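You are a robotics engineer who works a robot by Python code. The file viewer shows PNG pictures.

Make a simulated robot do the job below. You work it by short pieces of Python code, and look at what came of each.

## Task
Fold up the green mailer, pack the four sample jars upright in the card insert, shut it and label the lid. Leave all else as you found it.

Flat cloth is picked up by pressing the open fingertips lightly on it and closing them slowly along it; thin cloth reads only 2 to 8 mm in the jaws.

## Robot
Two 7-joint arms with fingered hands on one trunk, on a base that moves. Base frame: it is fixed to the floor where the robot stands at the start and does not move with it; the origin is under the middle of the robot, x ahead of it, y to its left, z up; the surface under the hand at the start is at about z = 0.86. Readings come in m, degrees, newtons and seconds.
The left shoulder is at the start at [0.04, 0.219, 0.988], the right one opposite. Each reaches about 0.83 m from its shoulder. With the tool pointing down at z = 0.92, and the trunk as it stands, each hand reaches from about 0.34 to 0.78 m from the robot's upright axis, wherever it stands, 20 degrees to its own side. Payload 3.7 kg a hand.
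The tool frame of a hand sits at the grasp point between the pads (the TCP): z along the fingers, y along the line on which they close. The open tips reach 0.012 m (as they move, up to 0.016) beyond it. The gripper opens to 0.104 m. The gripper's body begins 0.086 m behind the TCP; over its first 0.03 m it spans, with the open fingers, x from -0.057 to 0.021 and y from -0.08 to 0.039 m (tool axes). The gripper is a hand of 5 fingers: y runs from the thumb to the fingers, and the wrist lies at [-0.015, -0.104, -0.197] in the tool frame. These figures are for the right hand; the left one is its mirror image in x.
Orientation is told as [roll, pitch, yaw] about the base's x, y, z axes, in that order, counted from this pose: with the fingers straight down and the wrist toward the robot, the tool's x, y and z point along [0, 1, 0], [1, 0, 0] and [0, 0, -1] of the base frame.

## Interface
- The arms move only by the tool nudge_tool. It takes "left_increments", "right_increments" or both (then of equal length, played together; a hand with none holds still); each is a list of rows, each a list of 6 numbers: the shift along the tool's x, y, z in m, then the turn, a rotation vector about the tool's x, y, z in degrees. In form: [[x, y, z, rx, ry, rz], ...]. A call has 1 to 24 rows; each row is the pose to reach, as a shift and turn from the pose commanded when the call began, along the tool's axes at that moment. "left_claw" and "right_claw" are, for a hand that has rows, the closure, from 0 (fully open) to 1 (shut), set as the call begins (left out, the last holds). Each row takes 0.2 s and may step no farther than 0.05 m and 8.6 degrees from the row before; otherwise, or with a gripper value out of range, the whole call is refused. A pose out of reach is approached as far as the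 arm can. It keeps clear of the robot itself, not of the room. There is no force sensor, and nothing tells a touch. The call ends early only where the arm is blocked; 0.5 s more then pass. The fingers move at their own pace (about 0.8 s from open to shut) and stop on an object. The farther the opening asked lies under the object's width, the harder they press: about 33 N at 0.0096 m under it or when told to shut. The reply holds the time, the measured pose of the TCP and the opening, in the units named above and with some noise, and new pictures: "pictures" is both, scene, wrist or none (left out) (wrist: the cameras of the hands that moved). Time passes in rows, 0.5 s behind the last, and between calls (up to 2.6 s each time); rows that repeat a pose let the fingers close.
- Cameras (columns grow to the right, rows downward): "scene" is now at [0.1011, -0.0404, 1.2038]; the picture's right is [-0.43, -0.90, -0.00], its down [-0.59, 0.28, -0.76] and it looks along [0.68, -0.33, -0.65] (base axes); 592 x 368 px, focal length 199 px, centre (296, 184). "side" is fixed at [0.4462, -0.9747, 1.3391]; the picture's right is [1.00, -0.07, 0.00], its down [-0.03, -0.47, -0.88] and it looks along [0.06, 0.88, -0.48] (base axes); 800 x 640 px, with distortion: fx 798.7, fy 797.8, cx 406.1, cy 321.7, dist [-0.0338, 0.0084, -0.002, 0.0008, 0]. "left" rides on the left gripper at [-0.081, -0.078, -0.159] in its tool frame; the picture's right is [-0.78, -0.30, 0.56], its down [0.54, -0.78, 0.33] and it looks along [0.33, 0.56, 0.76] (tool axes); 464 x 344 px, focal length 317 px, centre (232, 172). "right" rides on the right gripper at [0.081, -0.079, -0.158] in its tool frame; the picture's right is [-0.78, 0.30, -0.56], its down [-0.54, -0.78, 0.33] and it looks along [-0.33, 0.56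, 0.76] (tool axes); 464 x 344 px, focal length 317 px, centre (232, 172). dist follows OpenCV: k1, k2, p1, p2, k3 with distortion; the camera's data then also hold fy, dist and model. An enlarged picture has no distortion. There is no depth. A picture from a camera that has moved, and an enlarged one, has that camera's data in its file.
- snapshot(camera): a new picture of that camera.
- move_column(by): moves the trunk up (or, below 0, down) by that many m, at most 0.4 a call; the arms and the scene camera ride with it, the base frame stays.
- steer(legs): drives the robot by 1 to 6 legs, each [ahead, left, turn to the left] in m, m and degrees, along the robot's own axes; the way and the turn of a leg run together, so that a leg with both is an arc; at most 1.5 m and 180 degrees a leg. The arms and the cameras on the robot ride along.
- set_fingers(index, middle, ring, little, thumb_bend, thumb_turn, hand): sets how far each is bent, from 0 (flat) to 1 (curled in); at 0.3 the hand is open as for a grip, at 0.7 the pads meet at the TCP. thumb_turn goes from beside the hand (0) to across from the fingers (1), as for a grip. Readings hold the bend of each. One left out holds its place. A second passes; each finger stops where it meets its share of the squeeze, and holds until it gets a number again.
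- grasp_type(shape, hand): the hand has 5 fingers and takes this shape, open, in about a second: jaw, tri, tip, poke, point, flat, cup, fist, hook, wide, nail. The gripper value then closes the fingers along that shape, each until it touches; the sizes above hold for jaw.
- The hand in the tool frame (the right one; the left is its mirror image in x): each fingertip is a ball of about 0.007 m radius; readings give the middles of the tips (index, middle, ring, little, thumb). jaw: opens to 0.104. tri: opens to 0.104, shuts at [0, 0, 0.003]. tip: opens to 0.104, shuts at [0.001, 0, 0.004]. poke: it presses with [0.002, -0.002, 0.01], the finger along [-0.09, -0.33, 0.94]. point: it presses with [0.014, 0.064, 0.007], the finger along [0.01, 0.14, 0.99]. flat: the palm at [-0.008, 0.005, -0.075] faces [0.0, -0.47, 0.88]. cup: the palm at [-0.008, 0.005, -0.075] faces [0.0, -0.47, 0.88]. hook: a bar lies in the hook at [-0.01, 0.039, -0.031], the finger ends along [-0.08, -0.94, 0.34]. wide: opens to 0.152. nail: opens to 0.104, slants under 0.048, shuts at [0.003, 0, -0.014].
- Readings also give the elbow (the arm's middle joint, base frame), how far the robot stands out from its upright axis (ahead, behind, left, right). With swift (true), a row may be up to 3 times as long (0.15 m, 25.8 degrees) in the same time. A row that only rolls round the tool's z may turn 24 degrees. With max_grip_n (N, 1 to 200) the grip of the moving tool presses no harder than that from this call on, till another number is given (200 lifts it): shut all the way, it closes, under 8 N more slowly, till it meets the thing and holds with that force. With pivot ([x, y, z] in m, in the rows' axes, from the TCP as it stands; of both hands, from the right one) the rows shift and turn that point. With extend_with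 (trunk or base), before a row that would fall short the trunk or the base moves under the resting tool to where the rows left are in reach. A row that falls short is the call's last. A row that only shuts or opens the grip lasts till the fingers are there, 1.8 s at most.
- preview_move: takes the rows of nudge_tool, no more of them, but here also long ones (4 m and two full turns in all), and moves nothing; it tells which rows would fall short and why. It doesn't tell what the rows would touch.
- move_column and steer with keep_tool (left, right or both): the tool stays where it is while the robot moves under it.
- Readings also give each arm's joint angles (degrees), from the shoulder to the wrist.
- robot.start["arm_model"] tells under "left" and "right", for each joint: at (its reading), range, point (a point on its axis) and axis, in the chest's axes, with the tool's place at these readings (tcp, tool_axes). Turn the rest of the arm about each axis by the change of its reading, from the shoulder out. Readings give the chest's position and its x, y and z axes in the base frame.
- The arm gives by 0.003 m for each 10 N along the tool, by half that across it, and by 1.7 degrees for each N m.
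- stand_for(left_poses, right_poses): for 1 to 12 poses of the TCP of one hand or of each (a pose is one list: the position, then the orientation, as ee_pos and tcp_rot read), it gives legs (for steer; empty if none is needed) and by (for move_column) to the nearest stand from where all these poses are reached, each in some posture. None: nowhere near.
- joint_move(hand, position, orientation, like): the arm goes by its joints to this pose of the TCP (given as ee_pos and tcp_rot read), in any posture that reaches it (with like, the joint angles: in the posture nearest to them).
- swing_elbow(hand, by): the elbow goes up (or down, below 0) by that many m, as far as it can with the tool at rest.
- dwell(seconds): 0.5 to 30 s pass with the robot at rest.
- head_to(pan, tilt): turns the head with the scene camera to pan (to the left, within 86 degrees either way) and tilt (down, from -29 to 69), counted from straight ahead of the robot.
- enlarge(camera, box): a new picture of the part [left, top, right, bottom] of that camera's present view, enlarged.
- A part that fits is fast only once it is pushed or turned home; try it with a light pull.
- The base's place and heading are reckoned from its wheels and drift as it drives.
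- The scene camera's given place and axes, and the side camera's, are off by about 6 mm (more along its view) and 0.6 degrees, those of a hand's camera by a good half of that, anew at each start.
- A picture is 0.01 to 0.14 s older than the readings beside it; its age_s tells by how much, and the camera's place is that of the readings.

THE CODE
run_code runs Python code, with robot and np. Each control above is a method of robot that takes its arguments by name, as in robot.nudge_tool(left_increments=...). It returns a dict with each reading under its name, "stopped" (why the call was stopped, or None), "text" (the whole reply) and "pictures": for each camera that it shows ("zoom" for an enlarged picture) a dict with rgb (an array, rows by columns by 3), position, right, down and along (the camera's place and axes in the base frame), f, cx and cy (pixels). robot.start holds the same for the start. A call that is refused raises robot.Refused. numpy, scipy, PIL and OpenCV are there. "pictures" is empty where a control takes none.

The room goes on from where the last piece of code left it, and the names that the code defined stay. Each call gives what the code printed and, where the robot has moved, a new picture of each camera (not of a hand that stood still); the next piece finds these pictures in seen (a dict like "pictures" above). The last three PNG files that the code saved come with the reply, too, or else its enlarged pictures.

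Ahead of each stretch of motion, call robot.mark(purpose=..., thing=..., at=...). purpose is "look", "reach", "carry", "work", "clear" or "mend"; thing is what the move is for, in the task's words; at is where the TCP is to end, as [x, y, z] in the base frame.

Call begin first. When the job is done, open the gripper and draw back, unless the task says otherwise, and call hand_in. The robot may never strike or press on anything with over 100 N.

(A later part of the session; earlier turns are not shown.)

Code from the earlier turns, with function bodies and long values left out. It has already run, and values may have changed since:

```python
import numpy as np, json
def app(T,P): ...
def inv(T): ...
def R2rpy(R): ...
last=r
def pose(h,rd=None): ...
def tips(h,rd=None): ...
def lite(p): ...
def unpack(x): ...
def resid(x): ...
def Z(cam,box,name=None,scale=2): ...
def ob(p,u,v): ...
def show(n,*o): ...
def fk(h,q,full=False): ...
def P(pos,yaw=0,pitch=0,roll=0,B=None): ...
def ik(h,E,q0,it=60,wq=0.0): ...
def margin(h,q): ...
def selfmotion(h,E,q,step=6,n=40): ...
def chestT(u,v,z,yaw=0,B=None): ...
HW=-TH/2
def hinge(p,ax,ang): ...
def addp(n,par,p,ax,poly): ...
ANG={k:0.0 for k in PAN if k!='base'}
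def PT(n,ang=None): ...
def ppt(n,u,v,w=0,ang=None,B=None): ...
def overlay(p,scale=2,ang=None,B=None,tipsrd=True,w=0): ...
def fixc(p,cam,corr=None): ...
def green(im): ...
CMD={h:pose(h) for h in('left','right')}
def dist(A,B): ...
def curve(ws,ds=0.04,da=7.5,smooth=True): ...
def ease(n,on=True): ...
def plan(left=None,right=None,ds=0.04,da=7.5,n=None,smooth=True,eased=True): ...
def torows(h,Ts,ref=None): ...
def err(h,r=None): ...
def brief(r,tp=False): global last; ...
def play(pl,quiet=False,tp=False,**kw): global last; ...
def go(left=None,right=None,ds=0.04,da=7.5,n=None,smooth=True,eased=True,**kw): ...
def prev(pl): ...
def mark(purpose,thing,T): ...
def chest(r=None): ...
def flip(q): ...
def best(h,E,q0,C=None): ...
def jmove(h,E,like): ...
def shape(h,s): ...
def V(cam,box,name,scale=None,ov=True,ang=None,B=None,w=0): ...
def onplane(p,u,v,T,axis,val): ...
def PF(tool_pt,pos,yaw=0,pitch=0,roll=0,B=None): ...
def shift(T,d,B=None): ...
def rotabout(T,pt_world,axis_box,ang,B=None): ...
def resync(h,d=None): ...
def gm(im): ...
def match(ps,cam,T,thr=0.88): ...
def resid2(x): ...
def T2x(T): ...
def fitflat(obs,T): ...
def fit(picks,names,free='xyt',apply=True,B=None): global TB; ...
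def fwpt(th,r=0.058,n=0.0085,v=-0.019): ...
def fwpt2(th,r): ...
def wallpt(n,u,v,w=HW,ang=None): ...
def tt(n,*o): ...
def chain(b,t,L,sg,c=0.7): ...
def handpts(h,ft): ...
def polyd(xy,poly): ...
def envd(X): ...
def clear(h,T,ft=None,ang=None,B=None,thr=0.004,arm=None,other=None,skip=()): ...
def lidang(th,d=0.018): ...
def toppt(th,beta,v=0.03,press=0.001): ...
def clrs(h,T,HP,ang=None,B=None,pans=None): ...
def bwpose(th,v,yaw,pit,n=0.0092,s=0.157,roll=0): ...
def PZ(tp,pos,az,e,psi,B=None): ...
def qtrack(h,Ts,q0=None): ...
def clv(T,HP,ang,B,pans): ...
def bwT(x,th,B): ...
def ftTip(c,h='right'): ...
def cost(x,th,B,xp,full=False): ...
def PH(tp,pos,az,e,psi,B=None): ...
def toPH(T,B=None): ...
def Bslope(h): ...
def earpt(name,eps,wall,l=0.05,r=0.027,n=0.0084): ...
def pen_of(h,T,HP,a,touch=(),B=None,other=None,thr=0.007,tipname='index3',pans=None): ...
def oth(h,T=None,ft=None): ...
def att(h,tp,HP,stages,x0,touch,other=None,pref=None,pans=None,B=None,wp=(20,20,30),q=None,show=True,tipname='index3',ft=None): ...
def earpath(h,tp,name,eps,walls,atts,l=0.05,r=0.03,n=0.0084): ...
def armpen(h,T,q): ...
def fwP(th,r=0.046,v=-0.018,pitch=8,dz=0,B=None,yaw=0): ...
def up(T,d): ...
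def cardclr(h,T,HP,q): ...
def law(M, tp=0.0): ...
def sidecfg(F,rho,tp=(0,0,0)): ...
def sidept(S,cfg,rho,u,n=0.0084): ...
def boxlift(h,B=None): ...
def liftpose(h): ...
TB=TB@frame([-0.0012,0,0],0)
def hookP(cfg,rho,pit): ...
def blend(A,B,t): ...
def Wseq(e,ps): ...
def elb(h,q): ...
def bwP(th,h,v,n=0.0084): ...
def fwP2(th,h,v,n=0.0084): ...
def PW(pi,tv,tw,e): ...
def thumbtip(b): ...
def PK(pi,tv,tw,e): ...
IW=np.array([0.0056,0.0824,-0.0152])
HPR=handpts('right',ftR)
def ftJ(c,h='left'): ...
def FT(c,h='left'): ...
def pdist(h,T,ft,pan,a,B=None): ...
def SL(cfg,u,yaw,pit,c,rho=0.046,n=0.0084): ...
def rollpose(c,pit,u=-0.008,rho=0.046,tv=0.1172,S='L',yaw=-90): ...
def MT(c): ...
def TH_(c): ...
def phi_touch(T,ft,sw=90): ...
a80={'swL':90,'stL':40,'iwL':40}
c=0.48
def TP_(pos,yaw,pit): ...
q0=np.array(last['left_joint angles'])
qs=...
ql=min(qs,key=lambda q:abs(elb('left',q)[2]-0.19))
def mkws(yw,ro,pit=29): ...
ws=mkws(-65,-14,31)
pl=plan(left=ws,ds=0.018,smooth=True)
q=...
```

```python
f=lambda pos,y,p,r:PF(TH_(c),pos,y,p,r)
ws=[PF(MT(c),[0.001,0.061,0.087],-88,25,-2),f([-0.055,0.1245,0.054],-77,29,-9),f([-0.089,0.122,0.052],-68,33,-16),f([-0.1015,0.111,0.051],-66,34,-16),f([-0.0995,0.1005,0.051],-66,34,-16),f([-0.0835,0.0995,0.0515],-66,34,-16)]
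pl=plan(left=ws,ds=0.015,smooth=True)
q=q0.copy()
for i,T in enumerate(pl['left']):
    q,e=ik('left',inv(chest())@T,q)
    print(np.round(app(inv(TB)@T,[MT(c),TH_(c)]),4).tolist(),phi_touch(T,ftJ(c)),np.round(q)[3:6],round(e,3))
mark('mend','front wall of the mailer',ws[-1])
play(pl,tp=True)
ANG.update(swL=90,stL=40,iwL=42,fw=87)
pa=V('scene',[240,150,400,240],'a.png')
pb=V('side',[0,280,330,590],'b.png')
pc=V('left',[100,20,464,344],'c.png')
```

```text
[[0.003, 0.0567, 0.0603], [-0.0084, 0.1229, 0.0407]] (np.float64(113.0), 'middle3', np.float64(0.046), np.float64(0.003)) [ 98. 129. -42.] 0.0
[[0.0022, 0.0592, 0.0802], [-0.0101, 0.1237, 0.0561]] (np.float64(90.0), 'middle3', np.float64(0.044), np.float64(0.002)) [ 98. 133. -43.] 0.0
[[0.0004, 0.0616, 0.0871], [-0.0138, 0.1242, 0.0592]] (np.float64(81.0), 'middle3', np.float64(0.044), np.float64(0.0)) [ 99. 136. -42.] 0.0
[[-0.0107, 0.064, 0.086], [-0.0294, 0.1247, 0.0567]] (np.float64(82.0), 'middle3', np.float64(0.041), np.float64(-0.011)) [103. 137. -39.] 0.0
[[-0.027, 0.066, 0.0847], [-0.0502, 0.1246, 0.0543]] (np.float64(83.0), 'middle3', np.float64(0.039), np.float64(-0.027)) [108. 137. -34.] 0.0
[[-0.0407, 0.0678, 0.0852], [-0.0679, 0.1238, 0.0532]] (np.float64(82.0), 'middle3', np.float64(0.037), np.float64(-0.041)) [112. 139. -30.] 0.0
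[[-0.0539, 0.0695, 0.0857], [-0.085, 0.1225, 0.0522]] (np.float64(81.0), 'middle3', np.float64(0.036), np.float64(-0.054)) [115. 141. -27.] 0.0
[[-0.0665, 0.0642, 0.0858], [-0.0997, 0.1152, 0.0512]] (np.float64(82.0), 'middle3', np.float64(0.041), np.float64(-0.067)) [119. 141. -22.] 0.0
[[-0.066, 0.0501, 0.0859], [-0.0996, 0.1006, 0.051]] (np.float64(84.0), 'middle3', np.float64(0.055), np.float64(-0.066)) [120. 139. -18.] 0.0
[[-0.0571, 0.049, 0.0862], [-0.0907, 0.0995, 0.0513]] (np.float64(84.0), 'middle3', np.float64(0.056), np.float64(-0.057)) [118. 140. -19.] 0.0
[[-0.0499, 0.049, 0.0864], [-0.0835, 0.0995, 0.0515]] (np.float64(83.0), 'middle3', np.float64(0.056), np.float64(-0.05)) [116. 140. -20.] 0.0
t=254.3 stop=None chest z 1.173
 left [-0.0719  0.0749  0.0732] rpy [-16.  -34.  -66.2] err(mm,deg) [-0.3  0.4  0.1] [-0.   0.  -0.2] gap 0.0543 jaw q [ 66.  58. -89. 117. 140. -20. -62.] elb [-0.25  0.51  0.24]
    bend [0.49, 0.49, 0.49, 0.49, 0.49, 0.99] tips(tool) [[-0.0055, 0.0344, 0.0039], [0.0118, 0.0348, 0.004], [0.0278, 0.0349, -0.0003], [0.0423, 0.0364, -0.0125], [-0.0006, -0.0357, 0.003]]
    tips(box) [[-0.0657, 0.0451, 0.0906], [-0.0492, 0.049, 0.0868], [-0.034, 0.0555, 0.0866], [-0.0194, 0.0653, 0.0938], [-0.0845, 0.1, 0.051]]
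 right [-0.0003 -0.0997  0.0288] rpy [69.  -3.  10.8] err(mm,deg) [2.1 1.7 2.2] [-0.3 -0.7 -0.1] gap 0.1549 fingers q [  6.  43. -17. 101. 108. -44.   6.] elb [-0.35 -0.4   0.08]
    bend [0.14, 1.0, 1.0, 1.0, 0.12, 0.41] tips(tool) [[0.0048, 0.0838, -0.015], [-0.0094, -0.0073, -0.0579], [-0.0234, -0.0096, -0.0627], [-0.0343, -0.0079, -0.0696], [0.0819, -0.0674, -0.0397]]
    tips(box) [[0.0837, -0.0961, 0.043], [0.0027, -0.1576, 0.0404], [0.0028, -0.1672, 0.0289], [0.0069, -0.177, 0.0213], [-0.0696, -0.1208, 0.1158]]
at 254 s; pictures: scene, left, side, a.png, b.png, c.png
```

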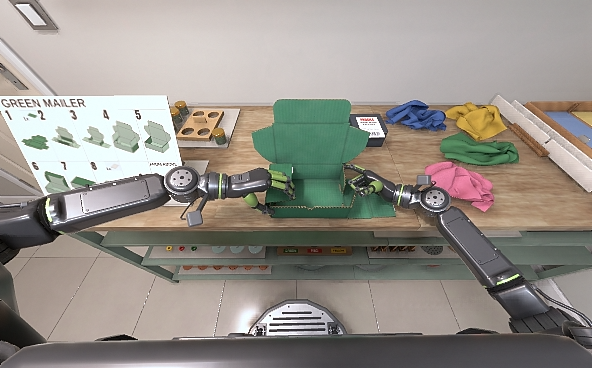

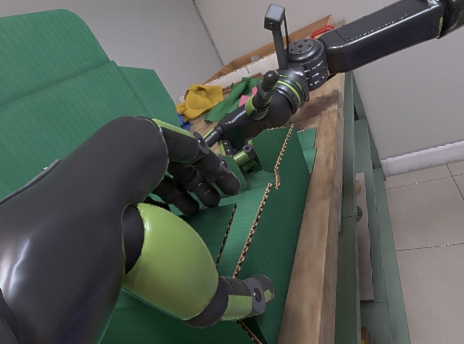

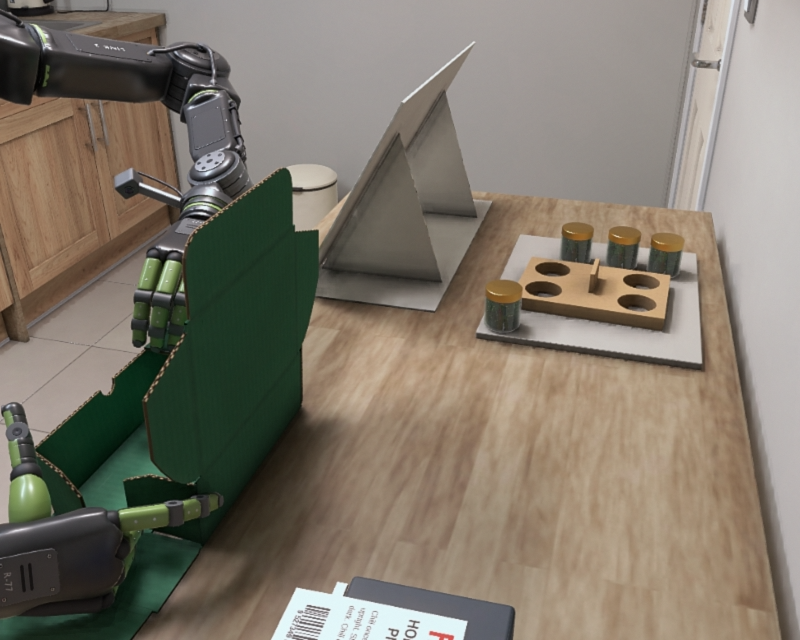

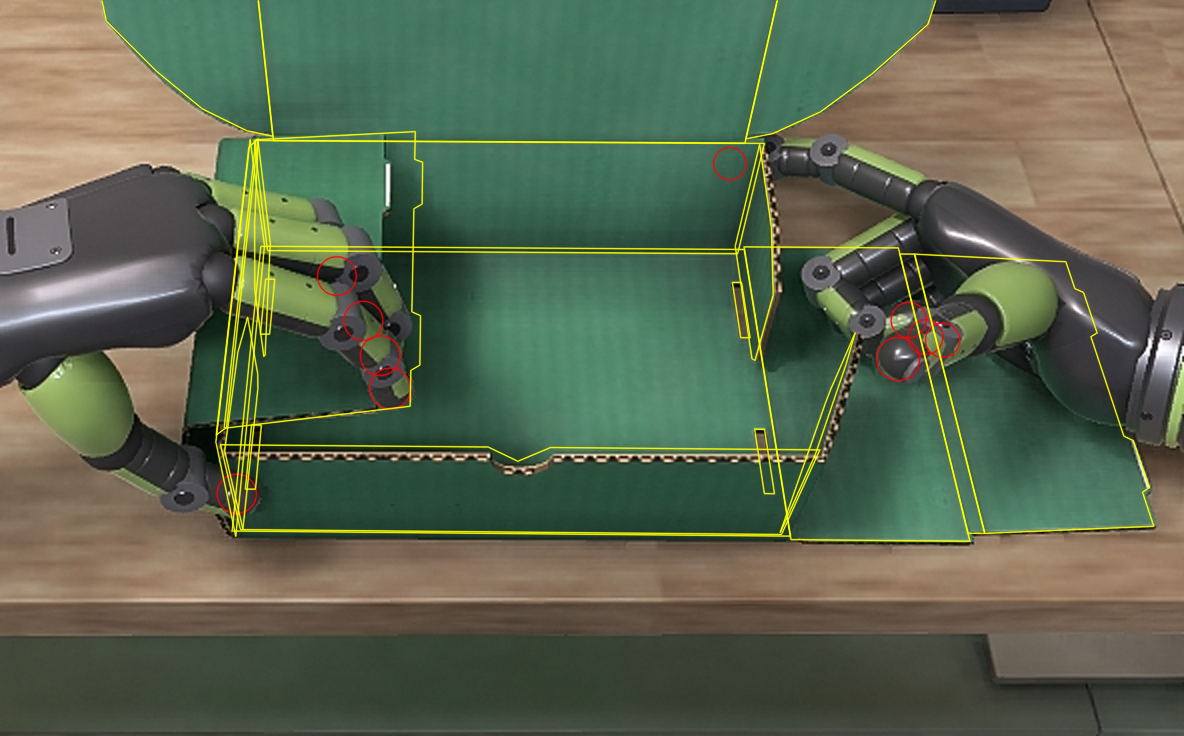

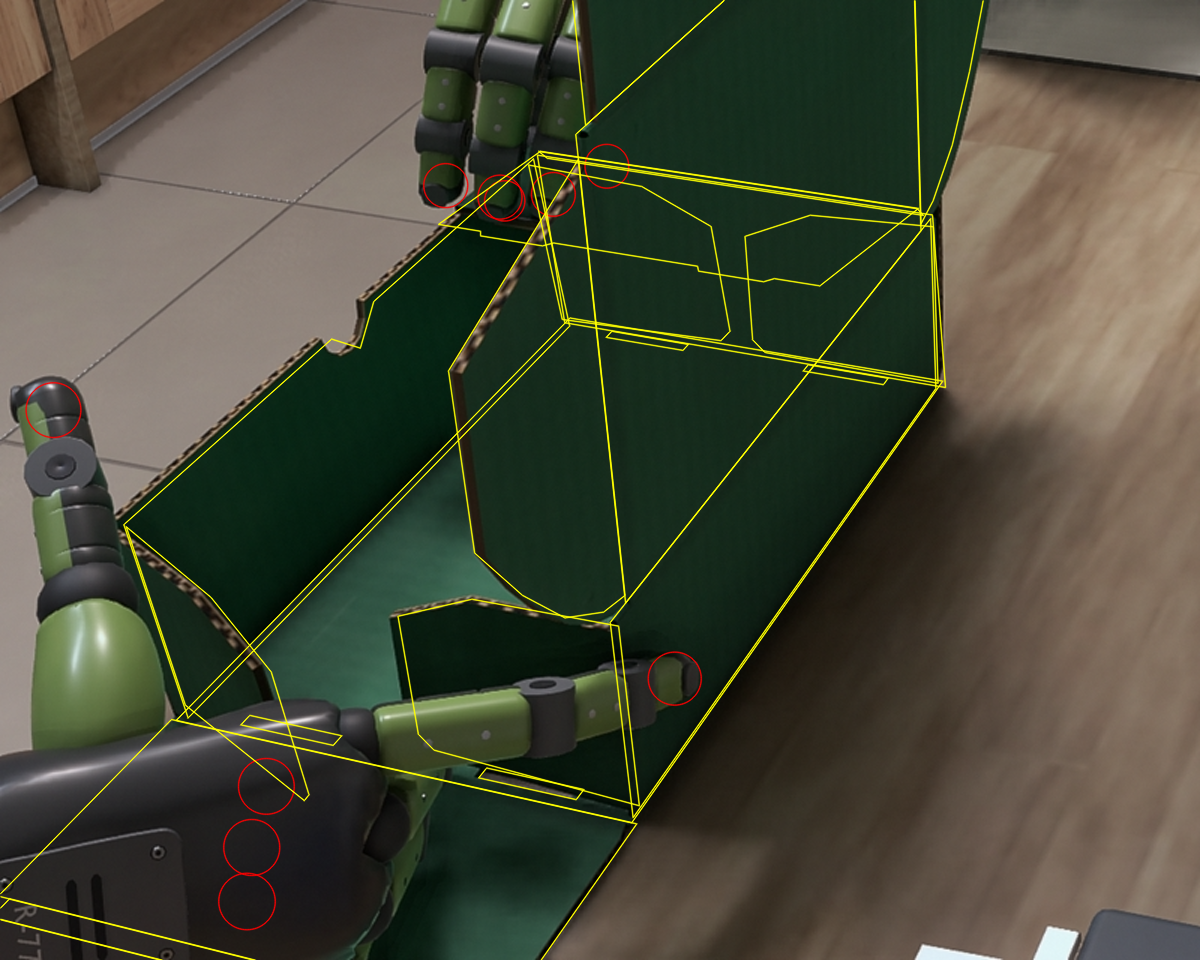

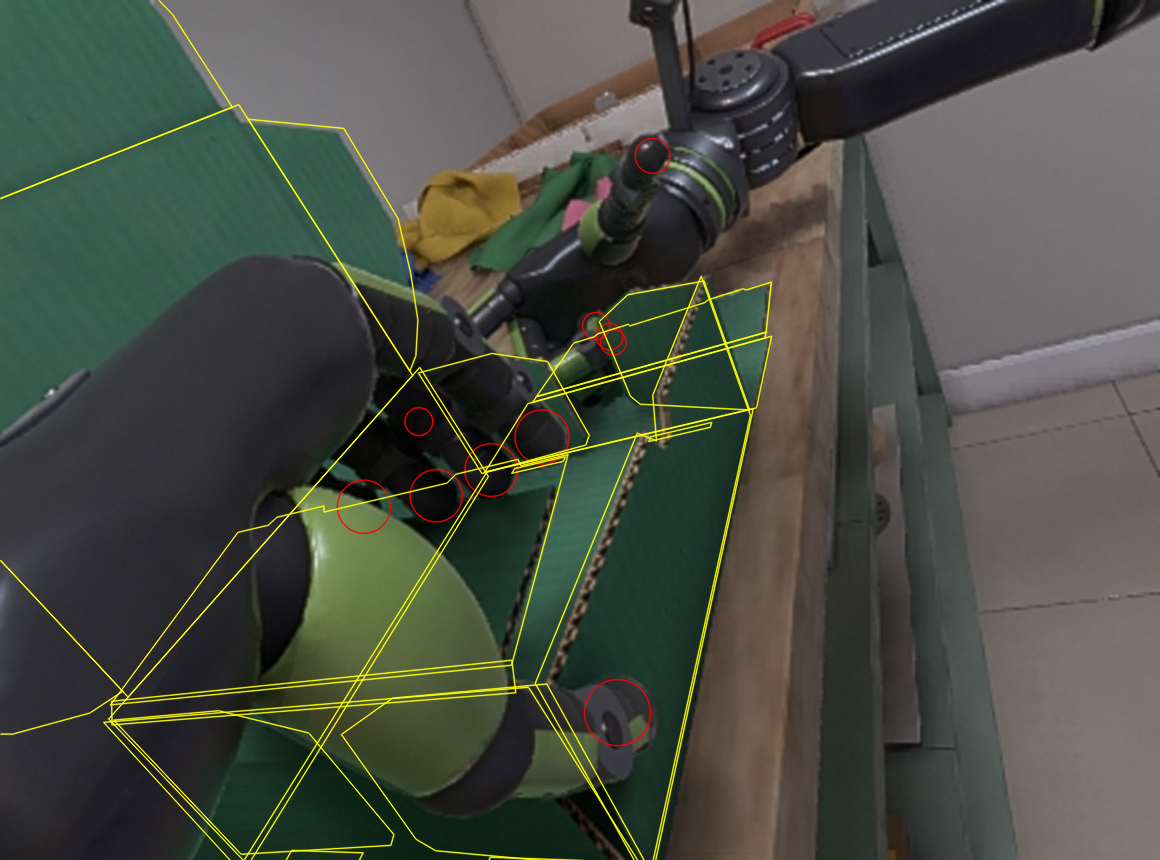

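```python
picks=[(pa,384,134,'iwL',0.0659,0.2493,-0.0028),(pa,220,141,'iwL',0.0697,0.1833,-0.0028),(pa,186,426,'iwL',-0.0697,0.1833,-0.0028),(pc,553,487,'iwL',-0.0659,0.2493,HW),
(pa,822,459,'fw',-0.1397,-0.1055,HW),(pa,492,457,'fw',-0.1397,0.011,HW),(pb,118,519,'fw',-0.1397,-0.1051,HW),(pb,322,339,'fw',-0.1397,-0.011,HW),(pb,456,371,'lfR',0.2523,-0.1561,HW),(pb,636,825,'swR',0.0732,-0.1081,0),(pa,970,541,'swR',-0.0732,-0.1768,0),(pa,760,430,'base',-0.023,-0.1025,0),(pa,858,335,'feR',-0.1217,-0.1726,HW),(pa,236,537,'swL',-0.0732,0.1081,HW)]
ANG.update(swL=80,stL=45,iwL=48)
fit(picks,['fw','bw','swL','stL','iwL','feR'])
print(np.round(app(inv(TB@PT('iwL')),tips('left'))-[0,0.1833,-0.0028],4))
# right: pitch about the knuckle
def rot_about(T,p,axis,deg):
    return TB@hinge(p,axis,deg)@inv(TB)@T
kn=[0.02,-0.150,0.009]
RC=rot_about(rot_about(CMD['right'],kn,(-1,0,0),7),kn,(0,0,1),-1.5)
for T in (CMD['right'],RC):
    X=app(inv(TB)@T,HPR[0]);d=X[:,2]-HPR[1];print('low',HPR[2][d.argmin()],np.round(X[d.argmin()],4),round(d.min(),4),'index',np.round(app(inv(TB)@T,IW),4))
    for t in ([0.074,-0.0702,-0.0315],[0.056,-0.0745,-0.019],[0.047,-0.0755,-0.015],[0.0342,-0.0765,-0.010]): print('   ',np.round(app(inv(TB)@T,t),4))
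print(ppt('fw',-0.1397,-0.1051,HW,B=np.eye(4)))
V('right',[0,100,330,344],'c.png');
```

```text
base {'x': np.float64(-0.0004), 'y': np.float64(-0.0002), 't': np.float64(0.1046)} in TW [-0.0548 -0.0473 -1.4335] {'fw': 85.7, 'bw': 87.4, 'swL': 78.5, 'stL': 58.4, 'iwL': 36.2, 'feR': 66.7} res mm [-0.9 -0.6  0.9 -0.9 -0.1  0.6  1.1  0.2  0.3 -0.5 -1.2 -0.6 -1.4  1.2 -0.3 -0.2 -0.1  0.3 -0.2 -0.4  0.2 -0.  -0.1 -0.3  0.1 -0.4 -1.4  0. ]
[[-0.0652  0.0736 -0.0099]
 [-0.0487  0.0693 -0.0066]
 [-0.0335  0.0628 -0.0072]
 [-0.0189  0.054  -0.0156]
 [-0.0839  0.0142  0.0227]]
low little1 [ 0.0225 -0.1542  0.0035] -0.0055 index [ 0.0805 -0.0979  0.0405]
    [-0.0737 -0.1184  0.104 ]
    [-0.0781 -0.1137  0.0826]
    [-0.0787 -0.1133  0.0727]
    [-0.0792 -0.1132  0.059 ]
low little1 [ 0.0224 -0.1549  0.004 ] -0.005 index [ 0.082  -0.0961  0.0339]
    [-0.0725 -0.1046  0.0994]
    [-0.0768 -0.1025  0.0776]
    [-0.0776 -0.1032  0.0678]
    [-0.0781 -0.1048  0.0541]
[-0.0768 -0.1051  0.0664]
at 254 s; pictures: c.png
```

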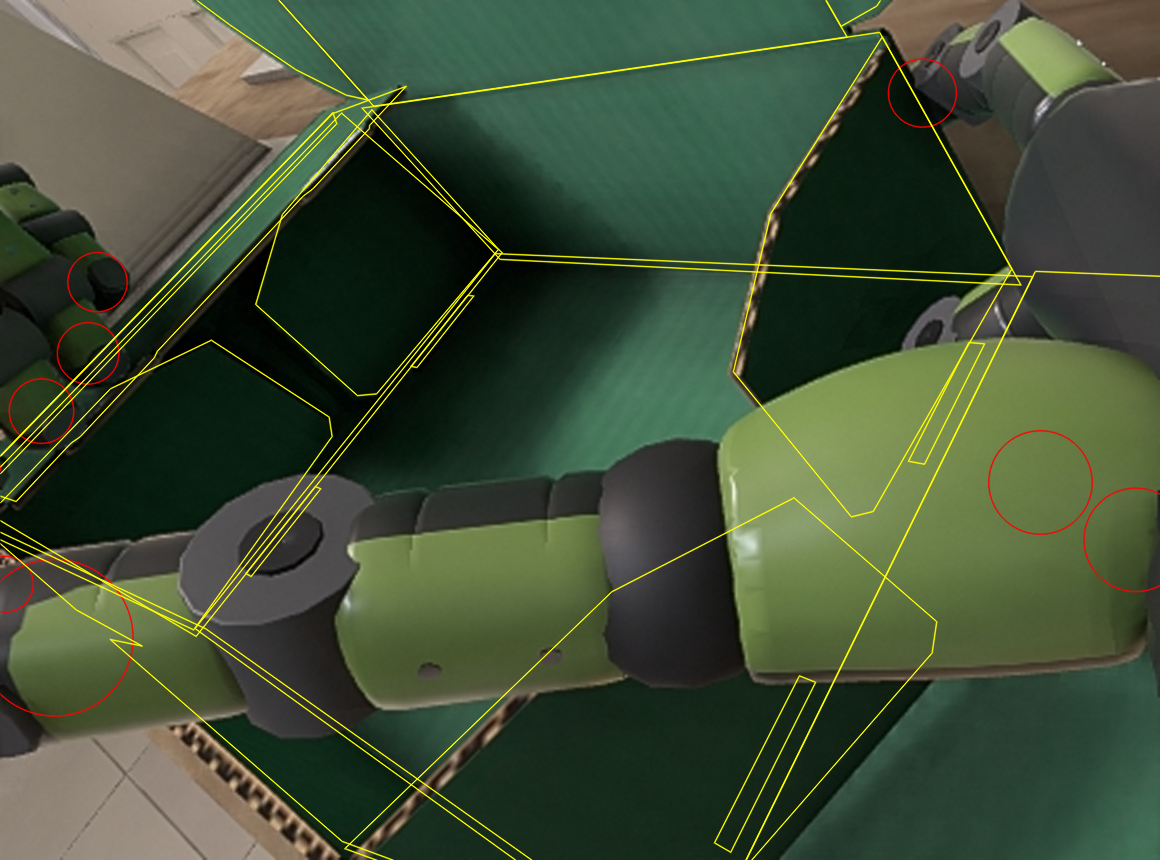

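```python
RC=shift(rot_about(CMD['right'],kn,(-1,0,0),9),[-0.0004,0,-0.0003])
X=app(inv(TB)@RC,HPR[0]);d=X[:,2]-HPR[1];print(round(d.min(),4),np.round(app(inv(TB)@RC,[IW,[0.056,-0.0745,-0.019]]),4))
mark('mend','front wall of the mailer, to hold it upright',RC)
go(right=[RC],n=3,max_grip_n=7,tp=True)
pa=V('scene',[320,170,390,228],'a.png')
pb=V('side',[0,380,280,600],'b.png')
```

```text
-0.0051 [[ 0.0801 -0.0936  0.0317]
 [-0.0785 -0.1027  0.0757]]
t=255.5 stop=None chest z 1.173
 left [-0.0725  0.0768  0.073 ] rpy [-16.  -34.  -66.1] err(mm,deg) [-1.5  2.  -0.1] [-0.  0.  0.] gap 0.0534 jaw q [ 65.  58. -89. 117. 140. -20. -62.] elb [-0.25  0.51  0.23]
    bend [0.49, 0.49, 0.49, 0.49, 0.5, 1.0] tips(tool) [[-0.0055, 0.0344, 0.0039], [0.0118, 0.0348, 0.004], [0.0286, 0.034, 0.0], [0.0423, 0.0364, -0.0125], [0.0004, -0.0346, 0.0033]]
    tips(box) [[-0.0663, 0.047, 0.0904], [-0.0499, 0.051, 0.0866], [-0.0342, 0.0582, 0.0855], [-0.0201, 0.0673, 0.0936], [-0.0839, 0.1011, 0.0509]]
 right [-0.0006 -0.0972  0.0221] rpy [60.5 -1.3 10.9] err(mm,deg) [2.  1.8 3.7] [-0.  -0.7 -0.1] gap 0.1554 fingers q [ 10.  48. -22. 105.  97. -41.  16.] elb [-0.34 -0.41  0.1 ]
    bend [0.14, 1.0, 1.0, 1.0, 0.12, 0.41] tips(tool) [[0.0048, 0.0838, -0.015], [-0.0094, -0.0073, -0.0579], [-0.0234, -0.0096, -0.0627], [-0.0343, -0.0079, -0.0696], [0.0819, -0.0674, -0.0397]]
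    tips(box) [[0.0835, -0.0918, 0.0356], [0.0023, -0.1527, 0.0423], [0.0023, -0.1639, 0.0324], [0.0063, -0.1748, 0.0263], [-0.0698, -0.1047, 0.1114]]
at 256 s; pictures: scene, right, side, a.png, b.png
```

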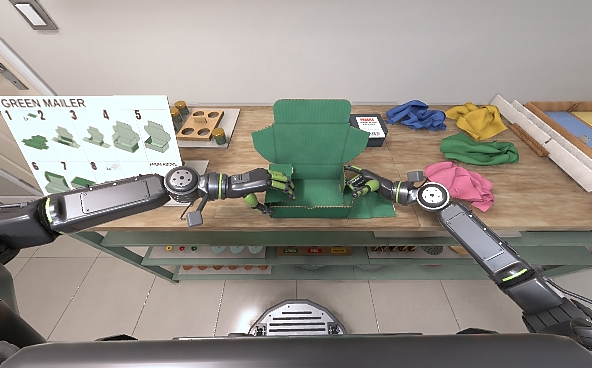

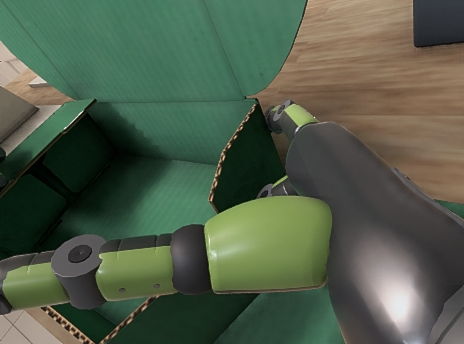

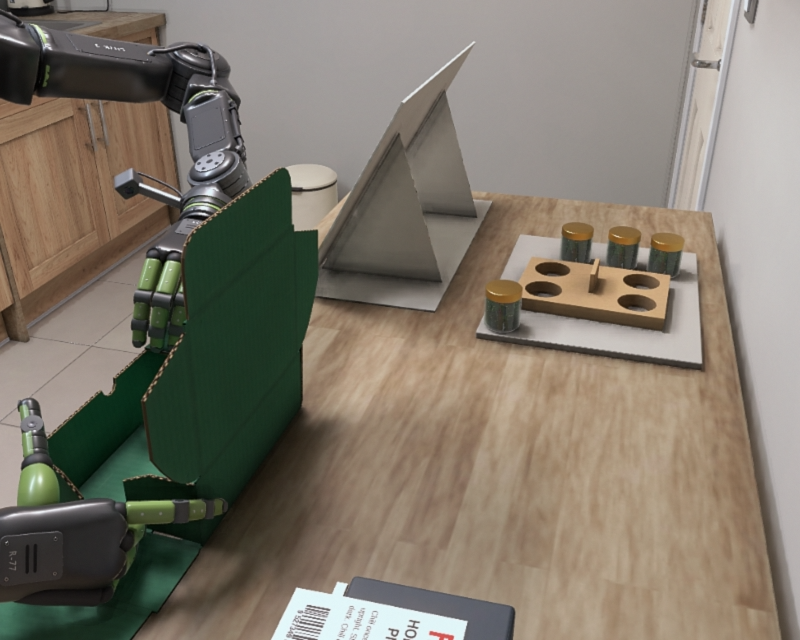

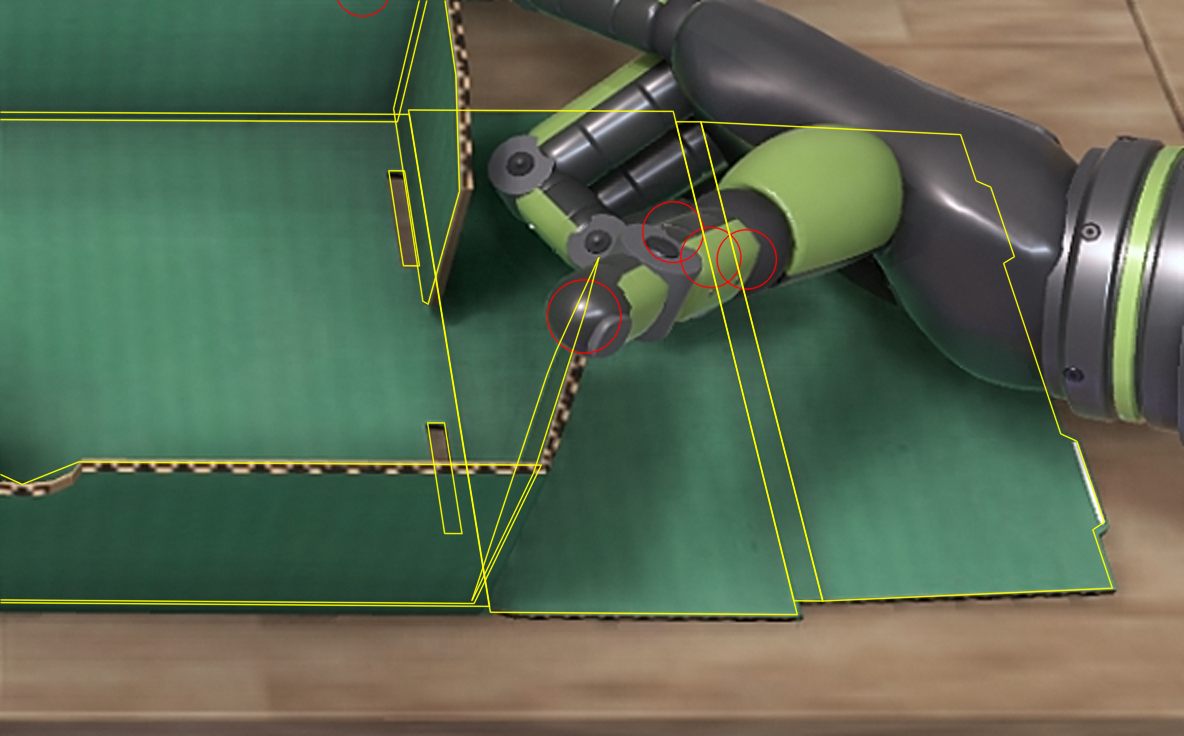

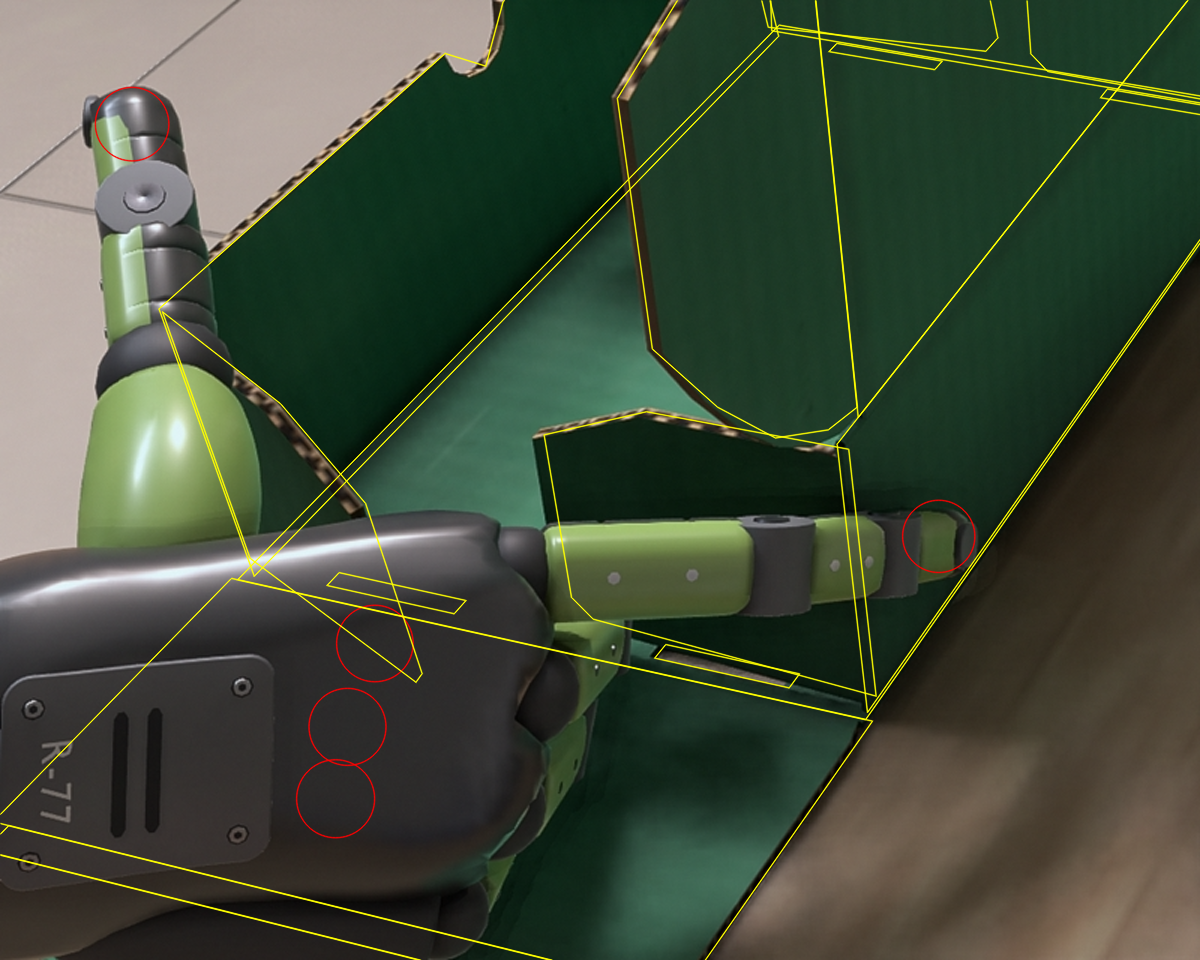

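```python
r=robot.set_fingers(thumb_turn=0.72,hand='right');brief(r,True)
pa=V('scene',[320,170,390,228],'a.png')
pb=V('side',[0,380,280,600],'b.png')
```

```text
t=256.8 stop=None chest z 1.173
 left [-0.0726  0.0771  0.0729] rpy [-16.  -34.  -66.1] err(mm,deg) [-1.6  2.3 -0.2] [-0.  0.  0.] gap 0.0470 jaw q [ 65.  58. -89. 117. 140. -20. -62.] elb [-0.25  0.51  0.23]
    bend [0.53, 0.51, 0.49, 0.49, 0.53, 1.0] tips(tool) [[-0.0055, 0.0298, 0.0032], [0.0114, 0.0325, 0.0042], [0.0282, 0.0351, 0.0002], [0.0423, 0.0364, -0.0125], [-0.0009, -0.0294, 0.0028]]
    tips(box) [[-0.0679, 0.0512, 0.0883], [-0.0511, 0.0528, 0.0851], [-0.0343, 0.0574, 0.0859], [-0.0202, 0.0676, 0.0935], [-0.0835, 0.0974, 0.0544]]
 right [-0.0006 -0.0972  0.022 ] rpy [60.5 -1.3 10.9] err(mm,deg) [2.  1.8 3.6] [-0.  -0.7 -0.1] gap 0.1520 fingers q [ 10.  48. -22. 105.  97. -41.  16.] elb [-0.34 -0.41  0.1 ]
    bend [0.14, 1.0, 1.0, 1.0, 0.1, 0.57] tips(tool) [[0.0043, 0.0821, -0.0155], [-0.0094, -0.0073, -0.0579], [-0.0234, -0.0096, -0.0627], [-0.0343, -0.0079, -0.0696], [0.0616, -0.073, -0.0227]]
    tips(box) [[0.0819, -0.0928, 0.0352], [0.0023, -0.1527, 0.0422], [0.0023, -0.1639, 0.0323], [0.0063, -0.1748, 0.0262], [-0.0757, -0.1009, 0.0851]]
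at 257 s; pictures: scene, right, left, side, a.png, b.png
```

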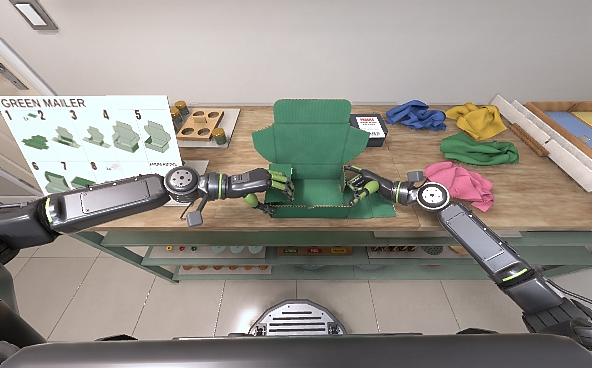

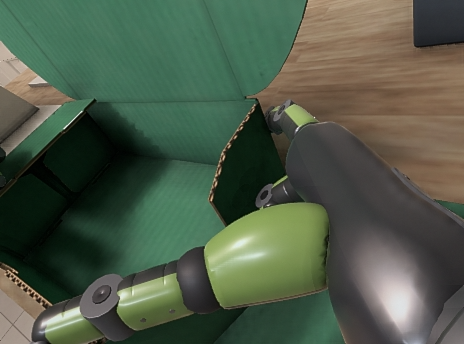

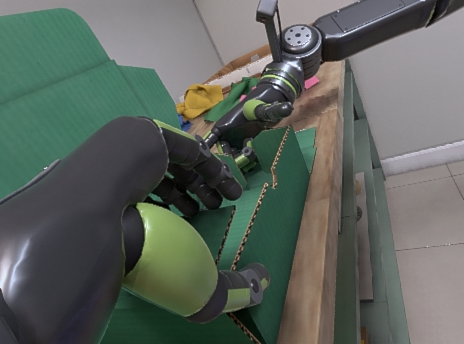

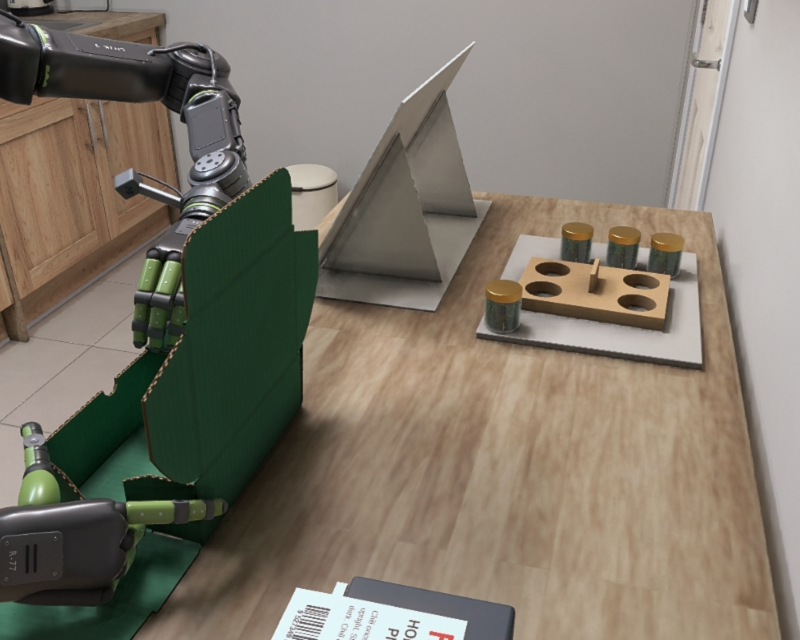

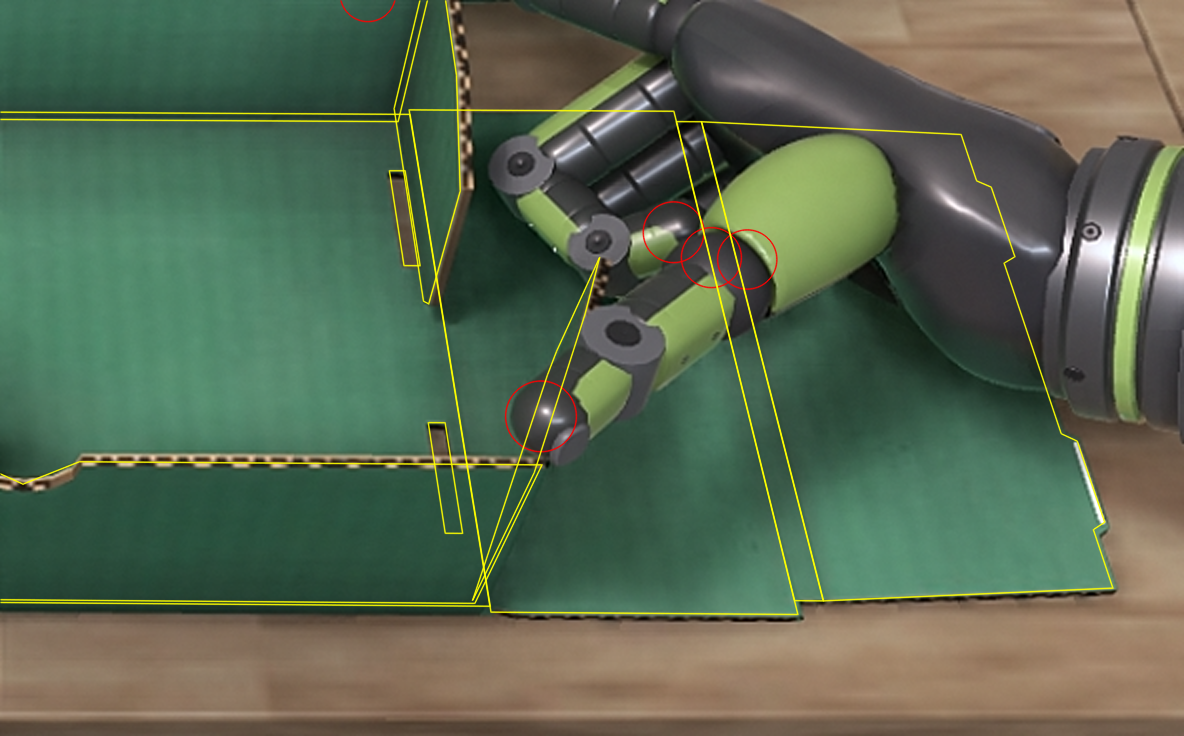

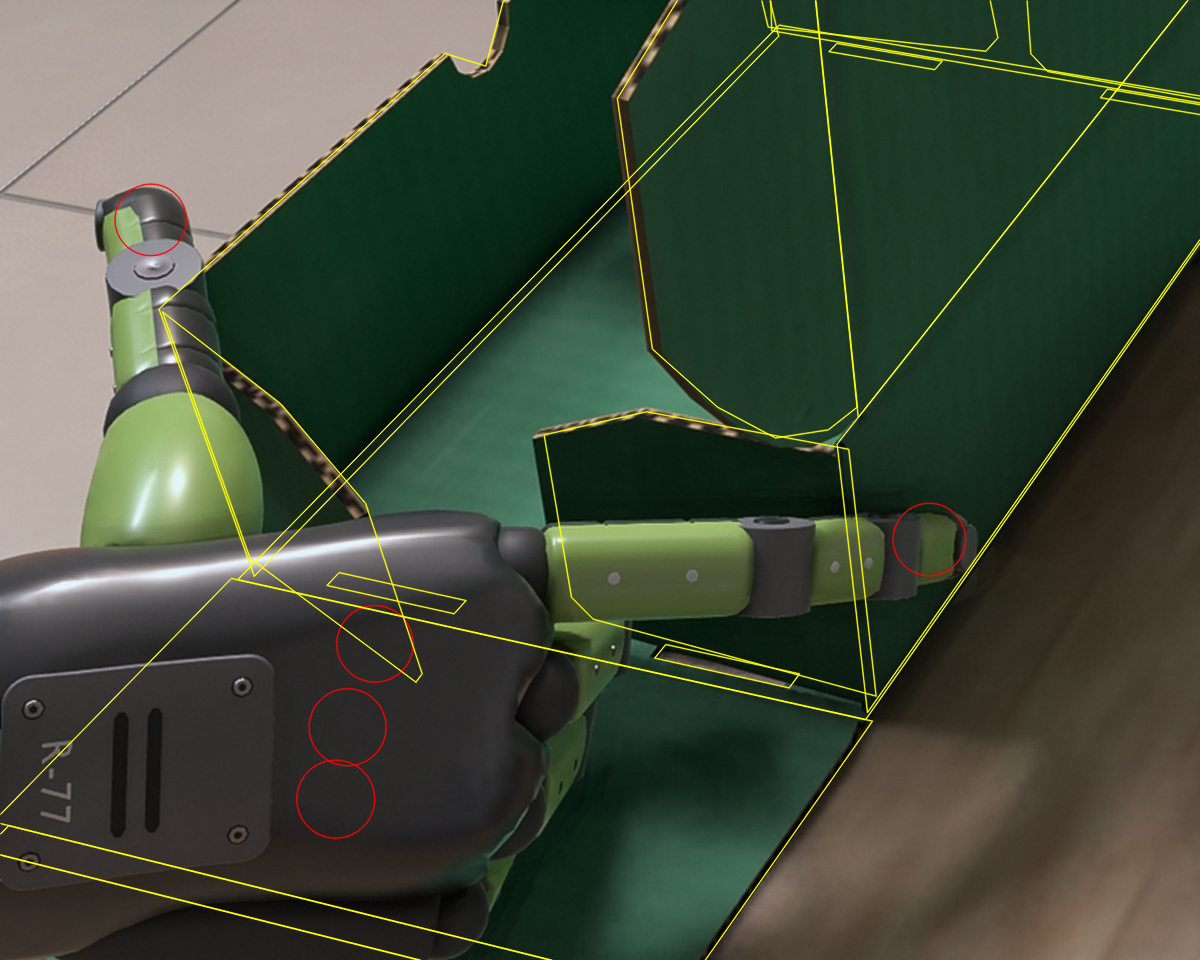

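```python
r=robot.dwell(seconds=1.0);brief(r,True)
pa=V('scene',[255,160,390,235],'a.png')
pb=V('side',[0,380,280,600],'b.png')
pc=V('left',[180,60,340,260],'c.png')
```

```text
t=257.9 stop=None chest z 1.174
 left [-0.0726  0.0771  0.073 ] rpy [-16.  -34.  -66.2] err(mm,deg) [-1.6  2.3 -0.1] [-0.   0.  -0.1] gap 0.0514 jaw q [ 65.  58. -89. 117. 140. -20. -62.] elb [-0.25  0.51  0.23]
    bend [0.5, 0.49, 0.49, 0.49, 0.51, 1.0] tips(tool) [[-0.0062, 0.0331, 0.0043], [0.0108, 0.035, 0.005], [0.0275, 0.0337, 0.0001], [0.0433, 0.036, -0.0112], [-0.001, -0.0325, 0.0033]]
    tips(box) [[-0.0675, 0.0478, 0.0895], [-0.0509, 0.0502, 0.0861], [-0.0355, 0.0583, 0.0855], [-0.0194, 0.0672, 0.0922], [-0.0846, 0.0995, 0.0524]]
 right [-0.0008 -0.0981  0.0232] rpy [60.6 -0.7 10.7] err(mm,deg) [1.8 0.9 4.8] [-0.  -0.1 -0.3] gap 0.1484 fingers q [ 10.  48. -22. 105.  97. -41.  16.] elb [-0.34 -0.42  0.1 ]
    bend [0.14, 1.0, 1.0, 1.0, 0.13, 0.67] tips(tool) [[0.0043, 0.0821, -0.0155], [-0.0094, -0.0073, -0.0579], [-0.0237, -0.0089, -0.062], [-0.0343, -0.0079, -0.0696], [0.0504, -0.0737, -0.0146]]
    tips(box) [[0.0819, -0.094, 0.0356], [0.0021, -0.1536, 0.0433], [0.0026, -0.1643, 0.0329], [0.0059, -0.1757, 0.0274], [-0.076, -0.1001, 0.0734]]
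at 258 s; pictures: scene, right, left, side, a.png, b.png, c.png
```

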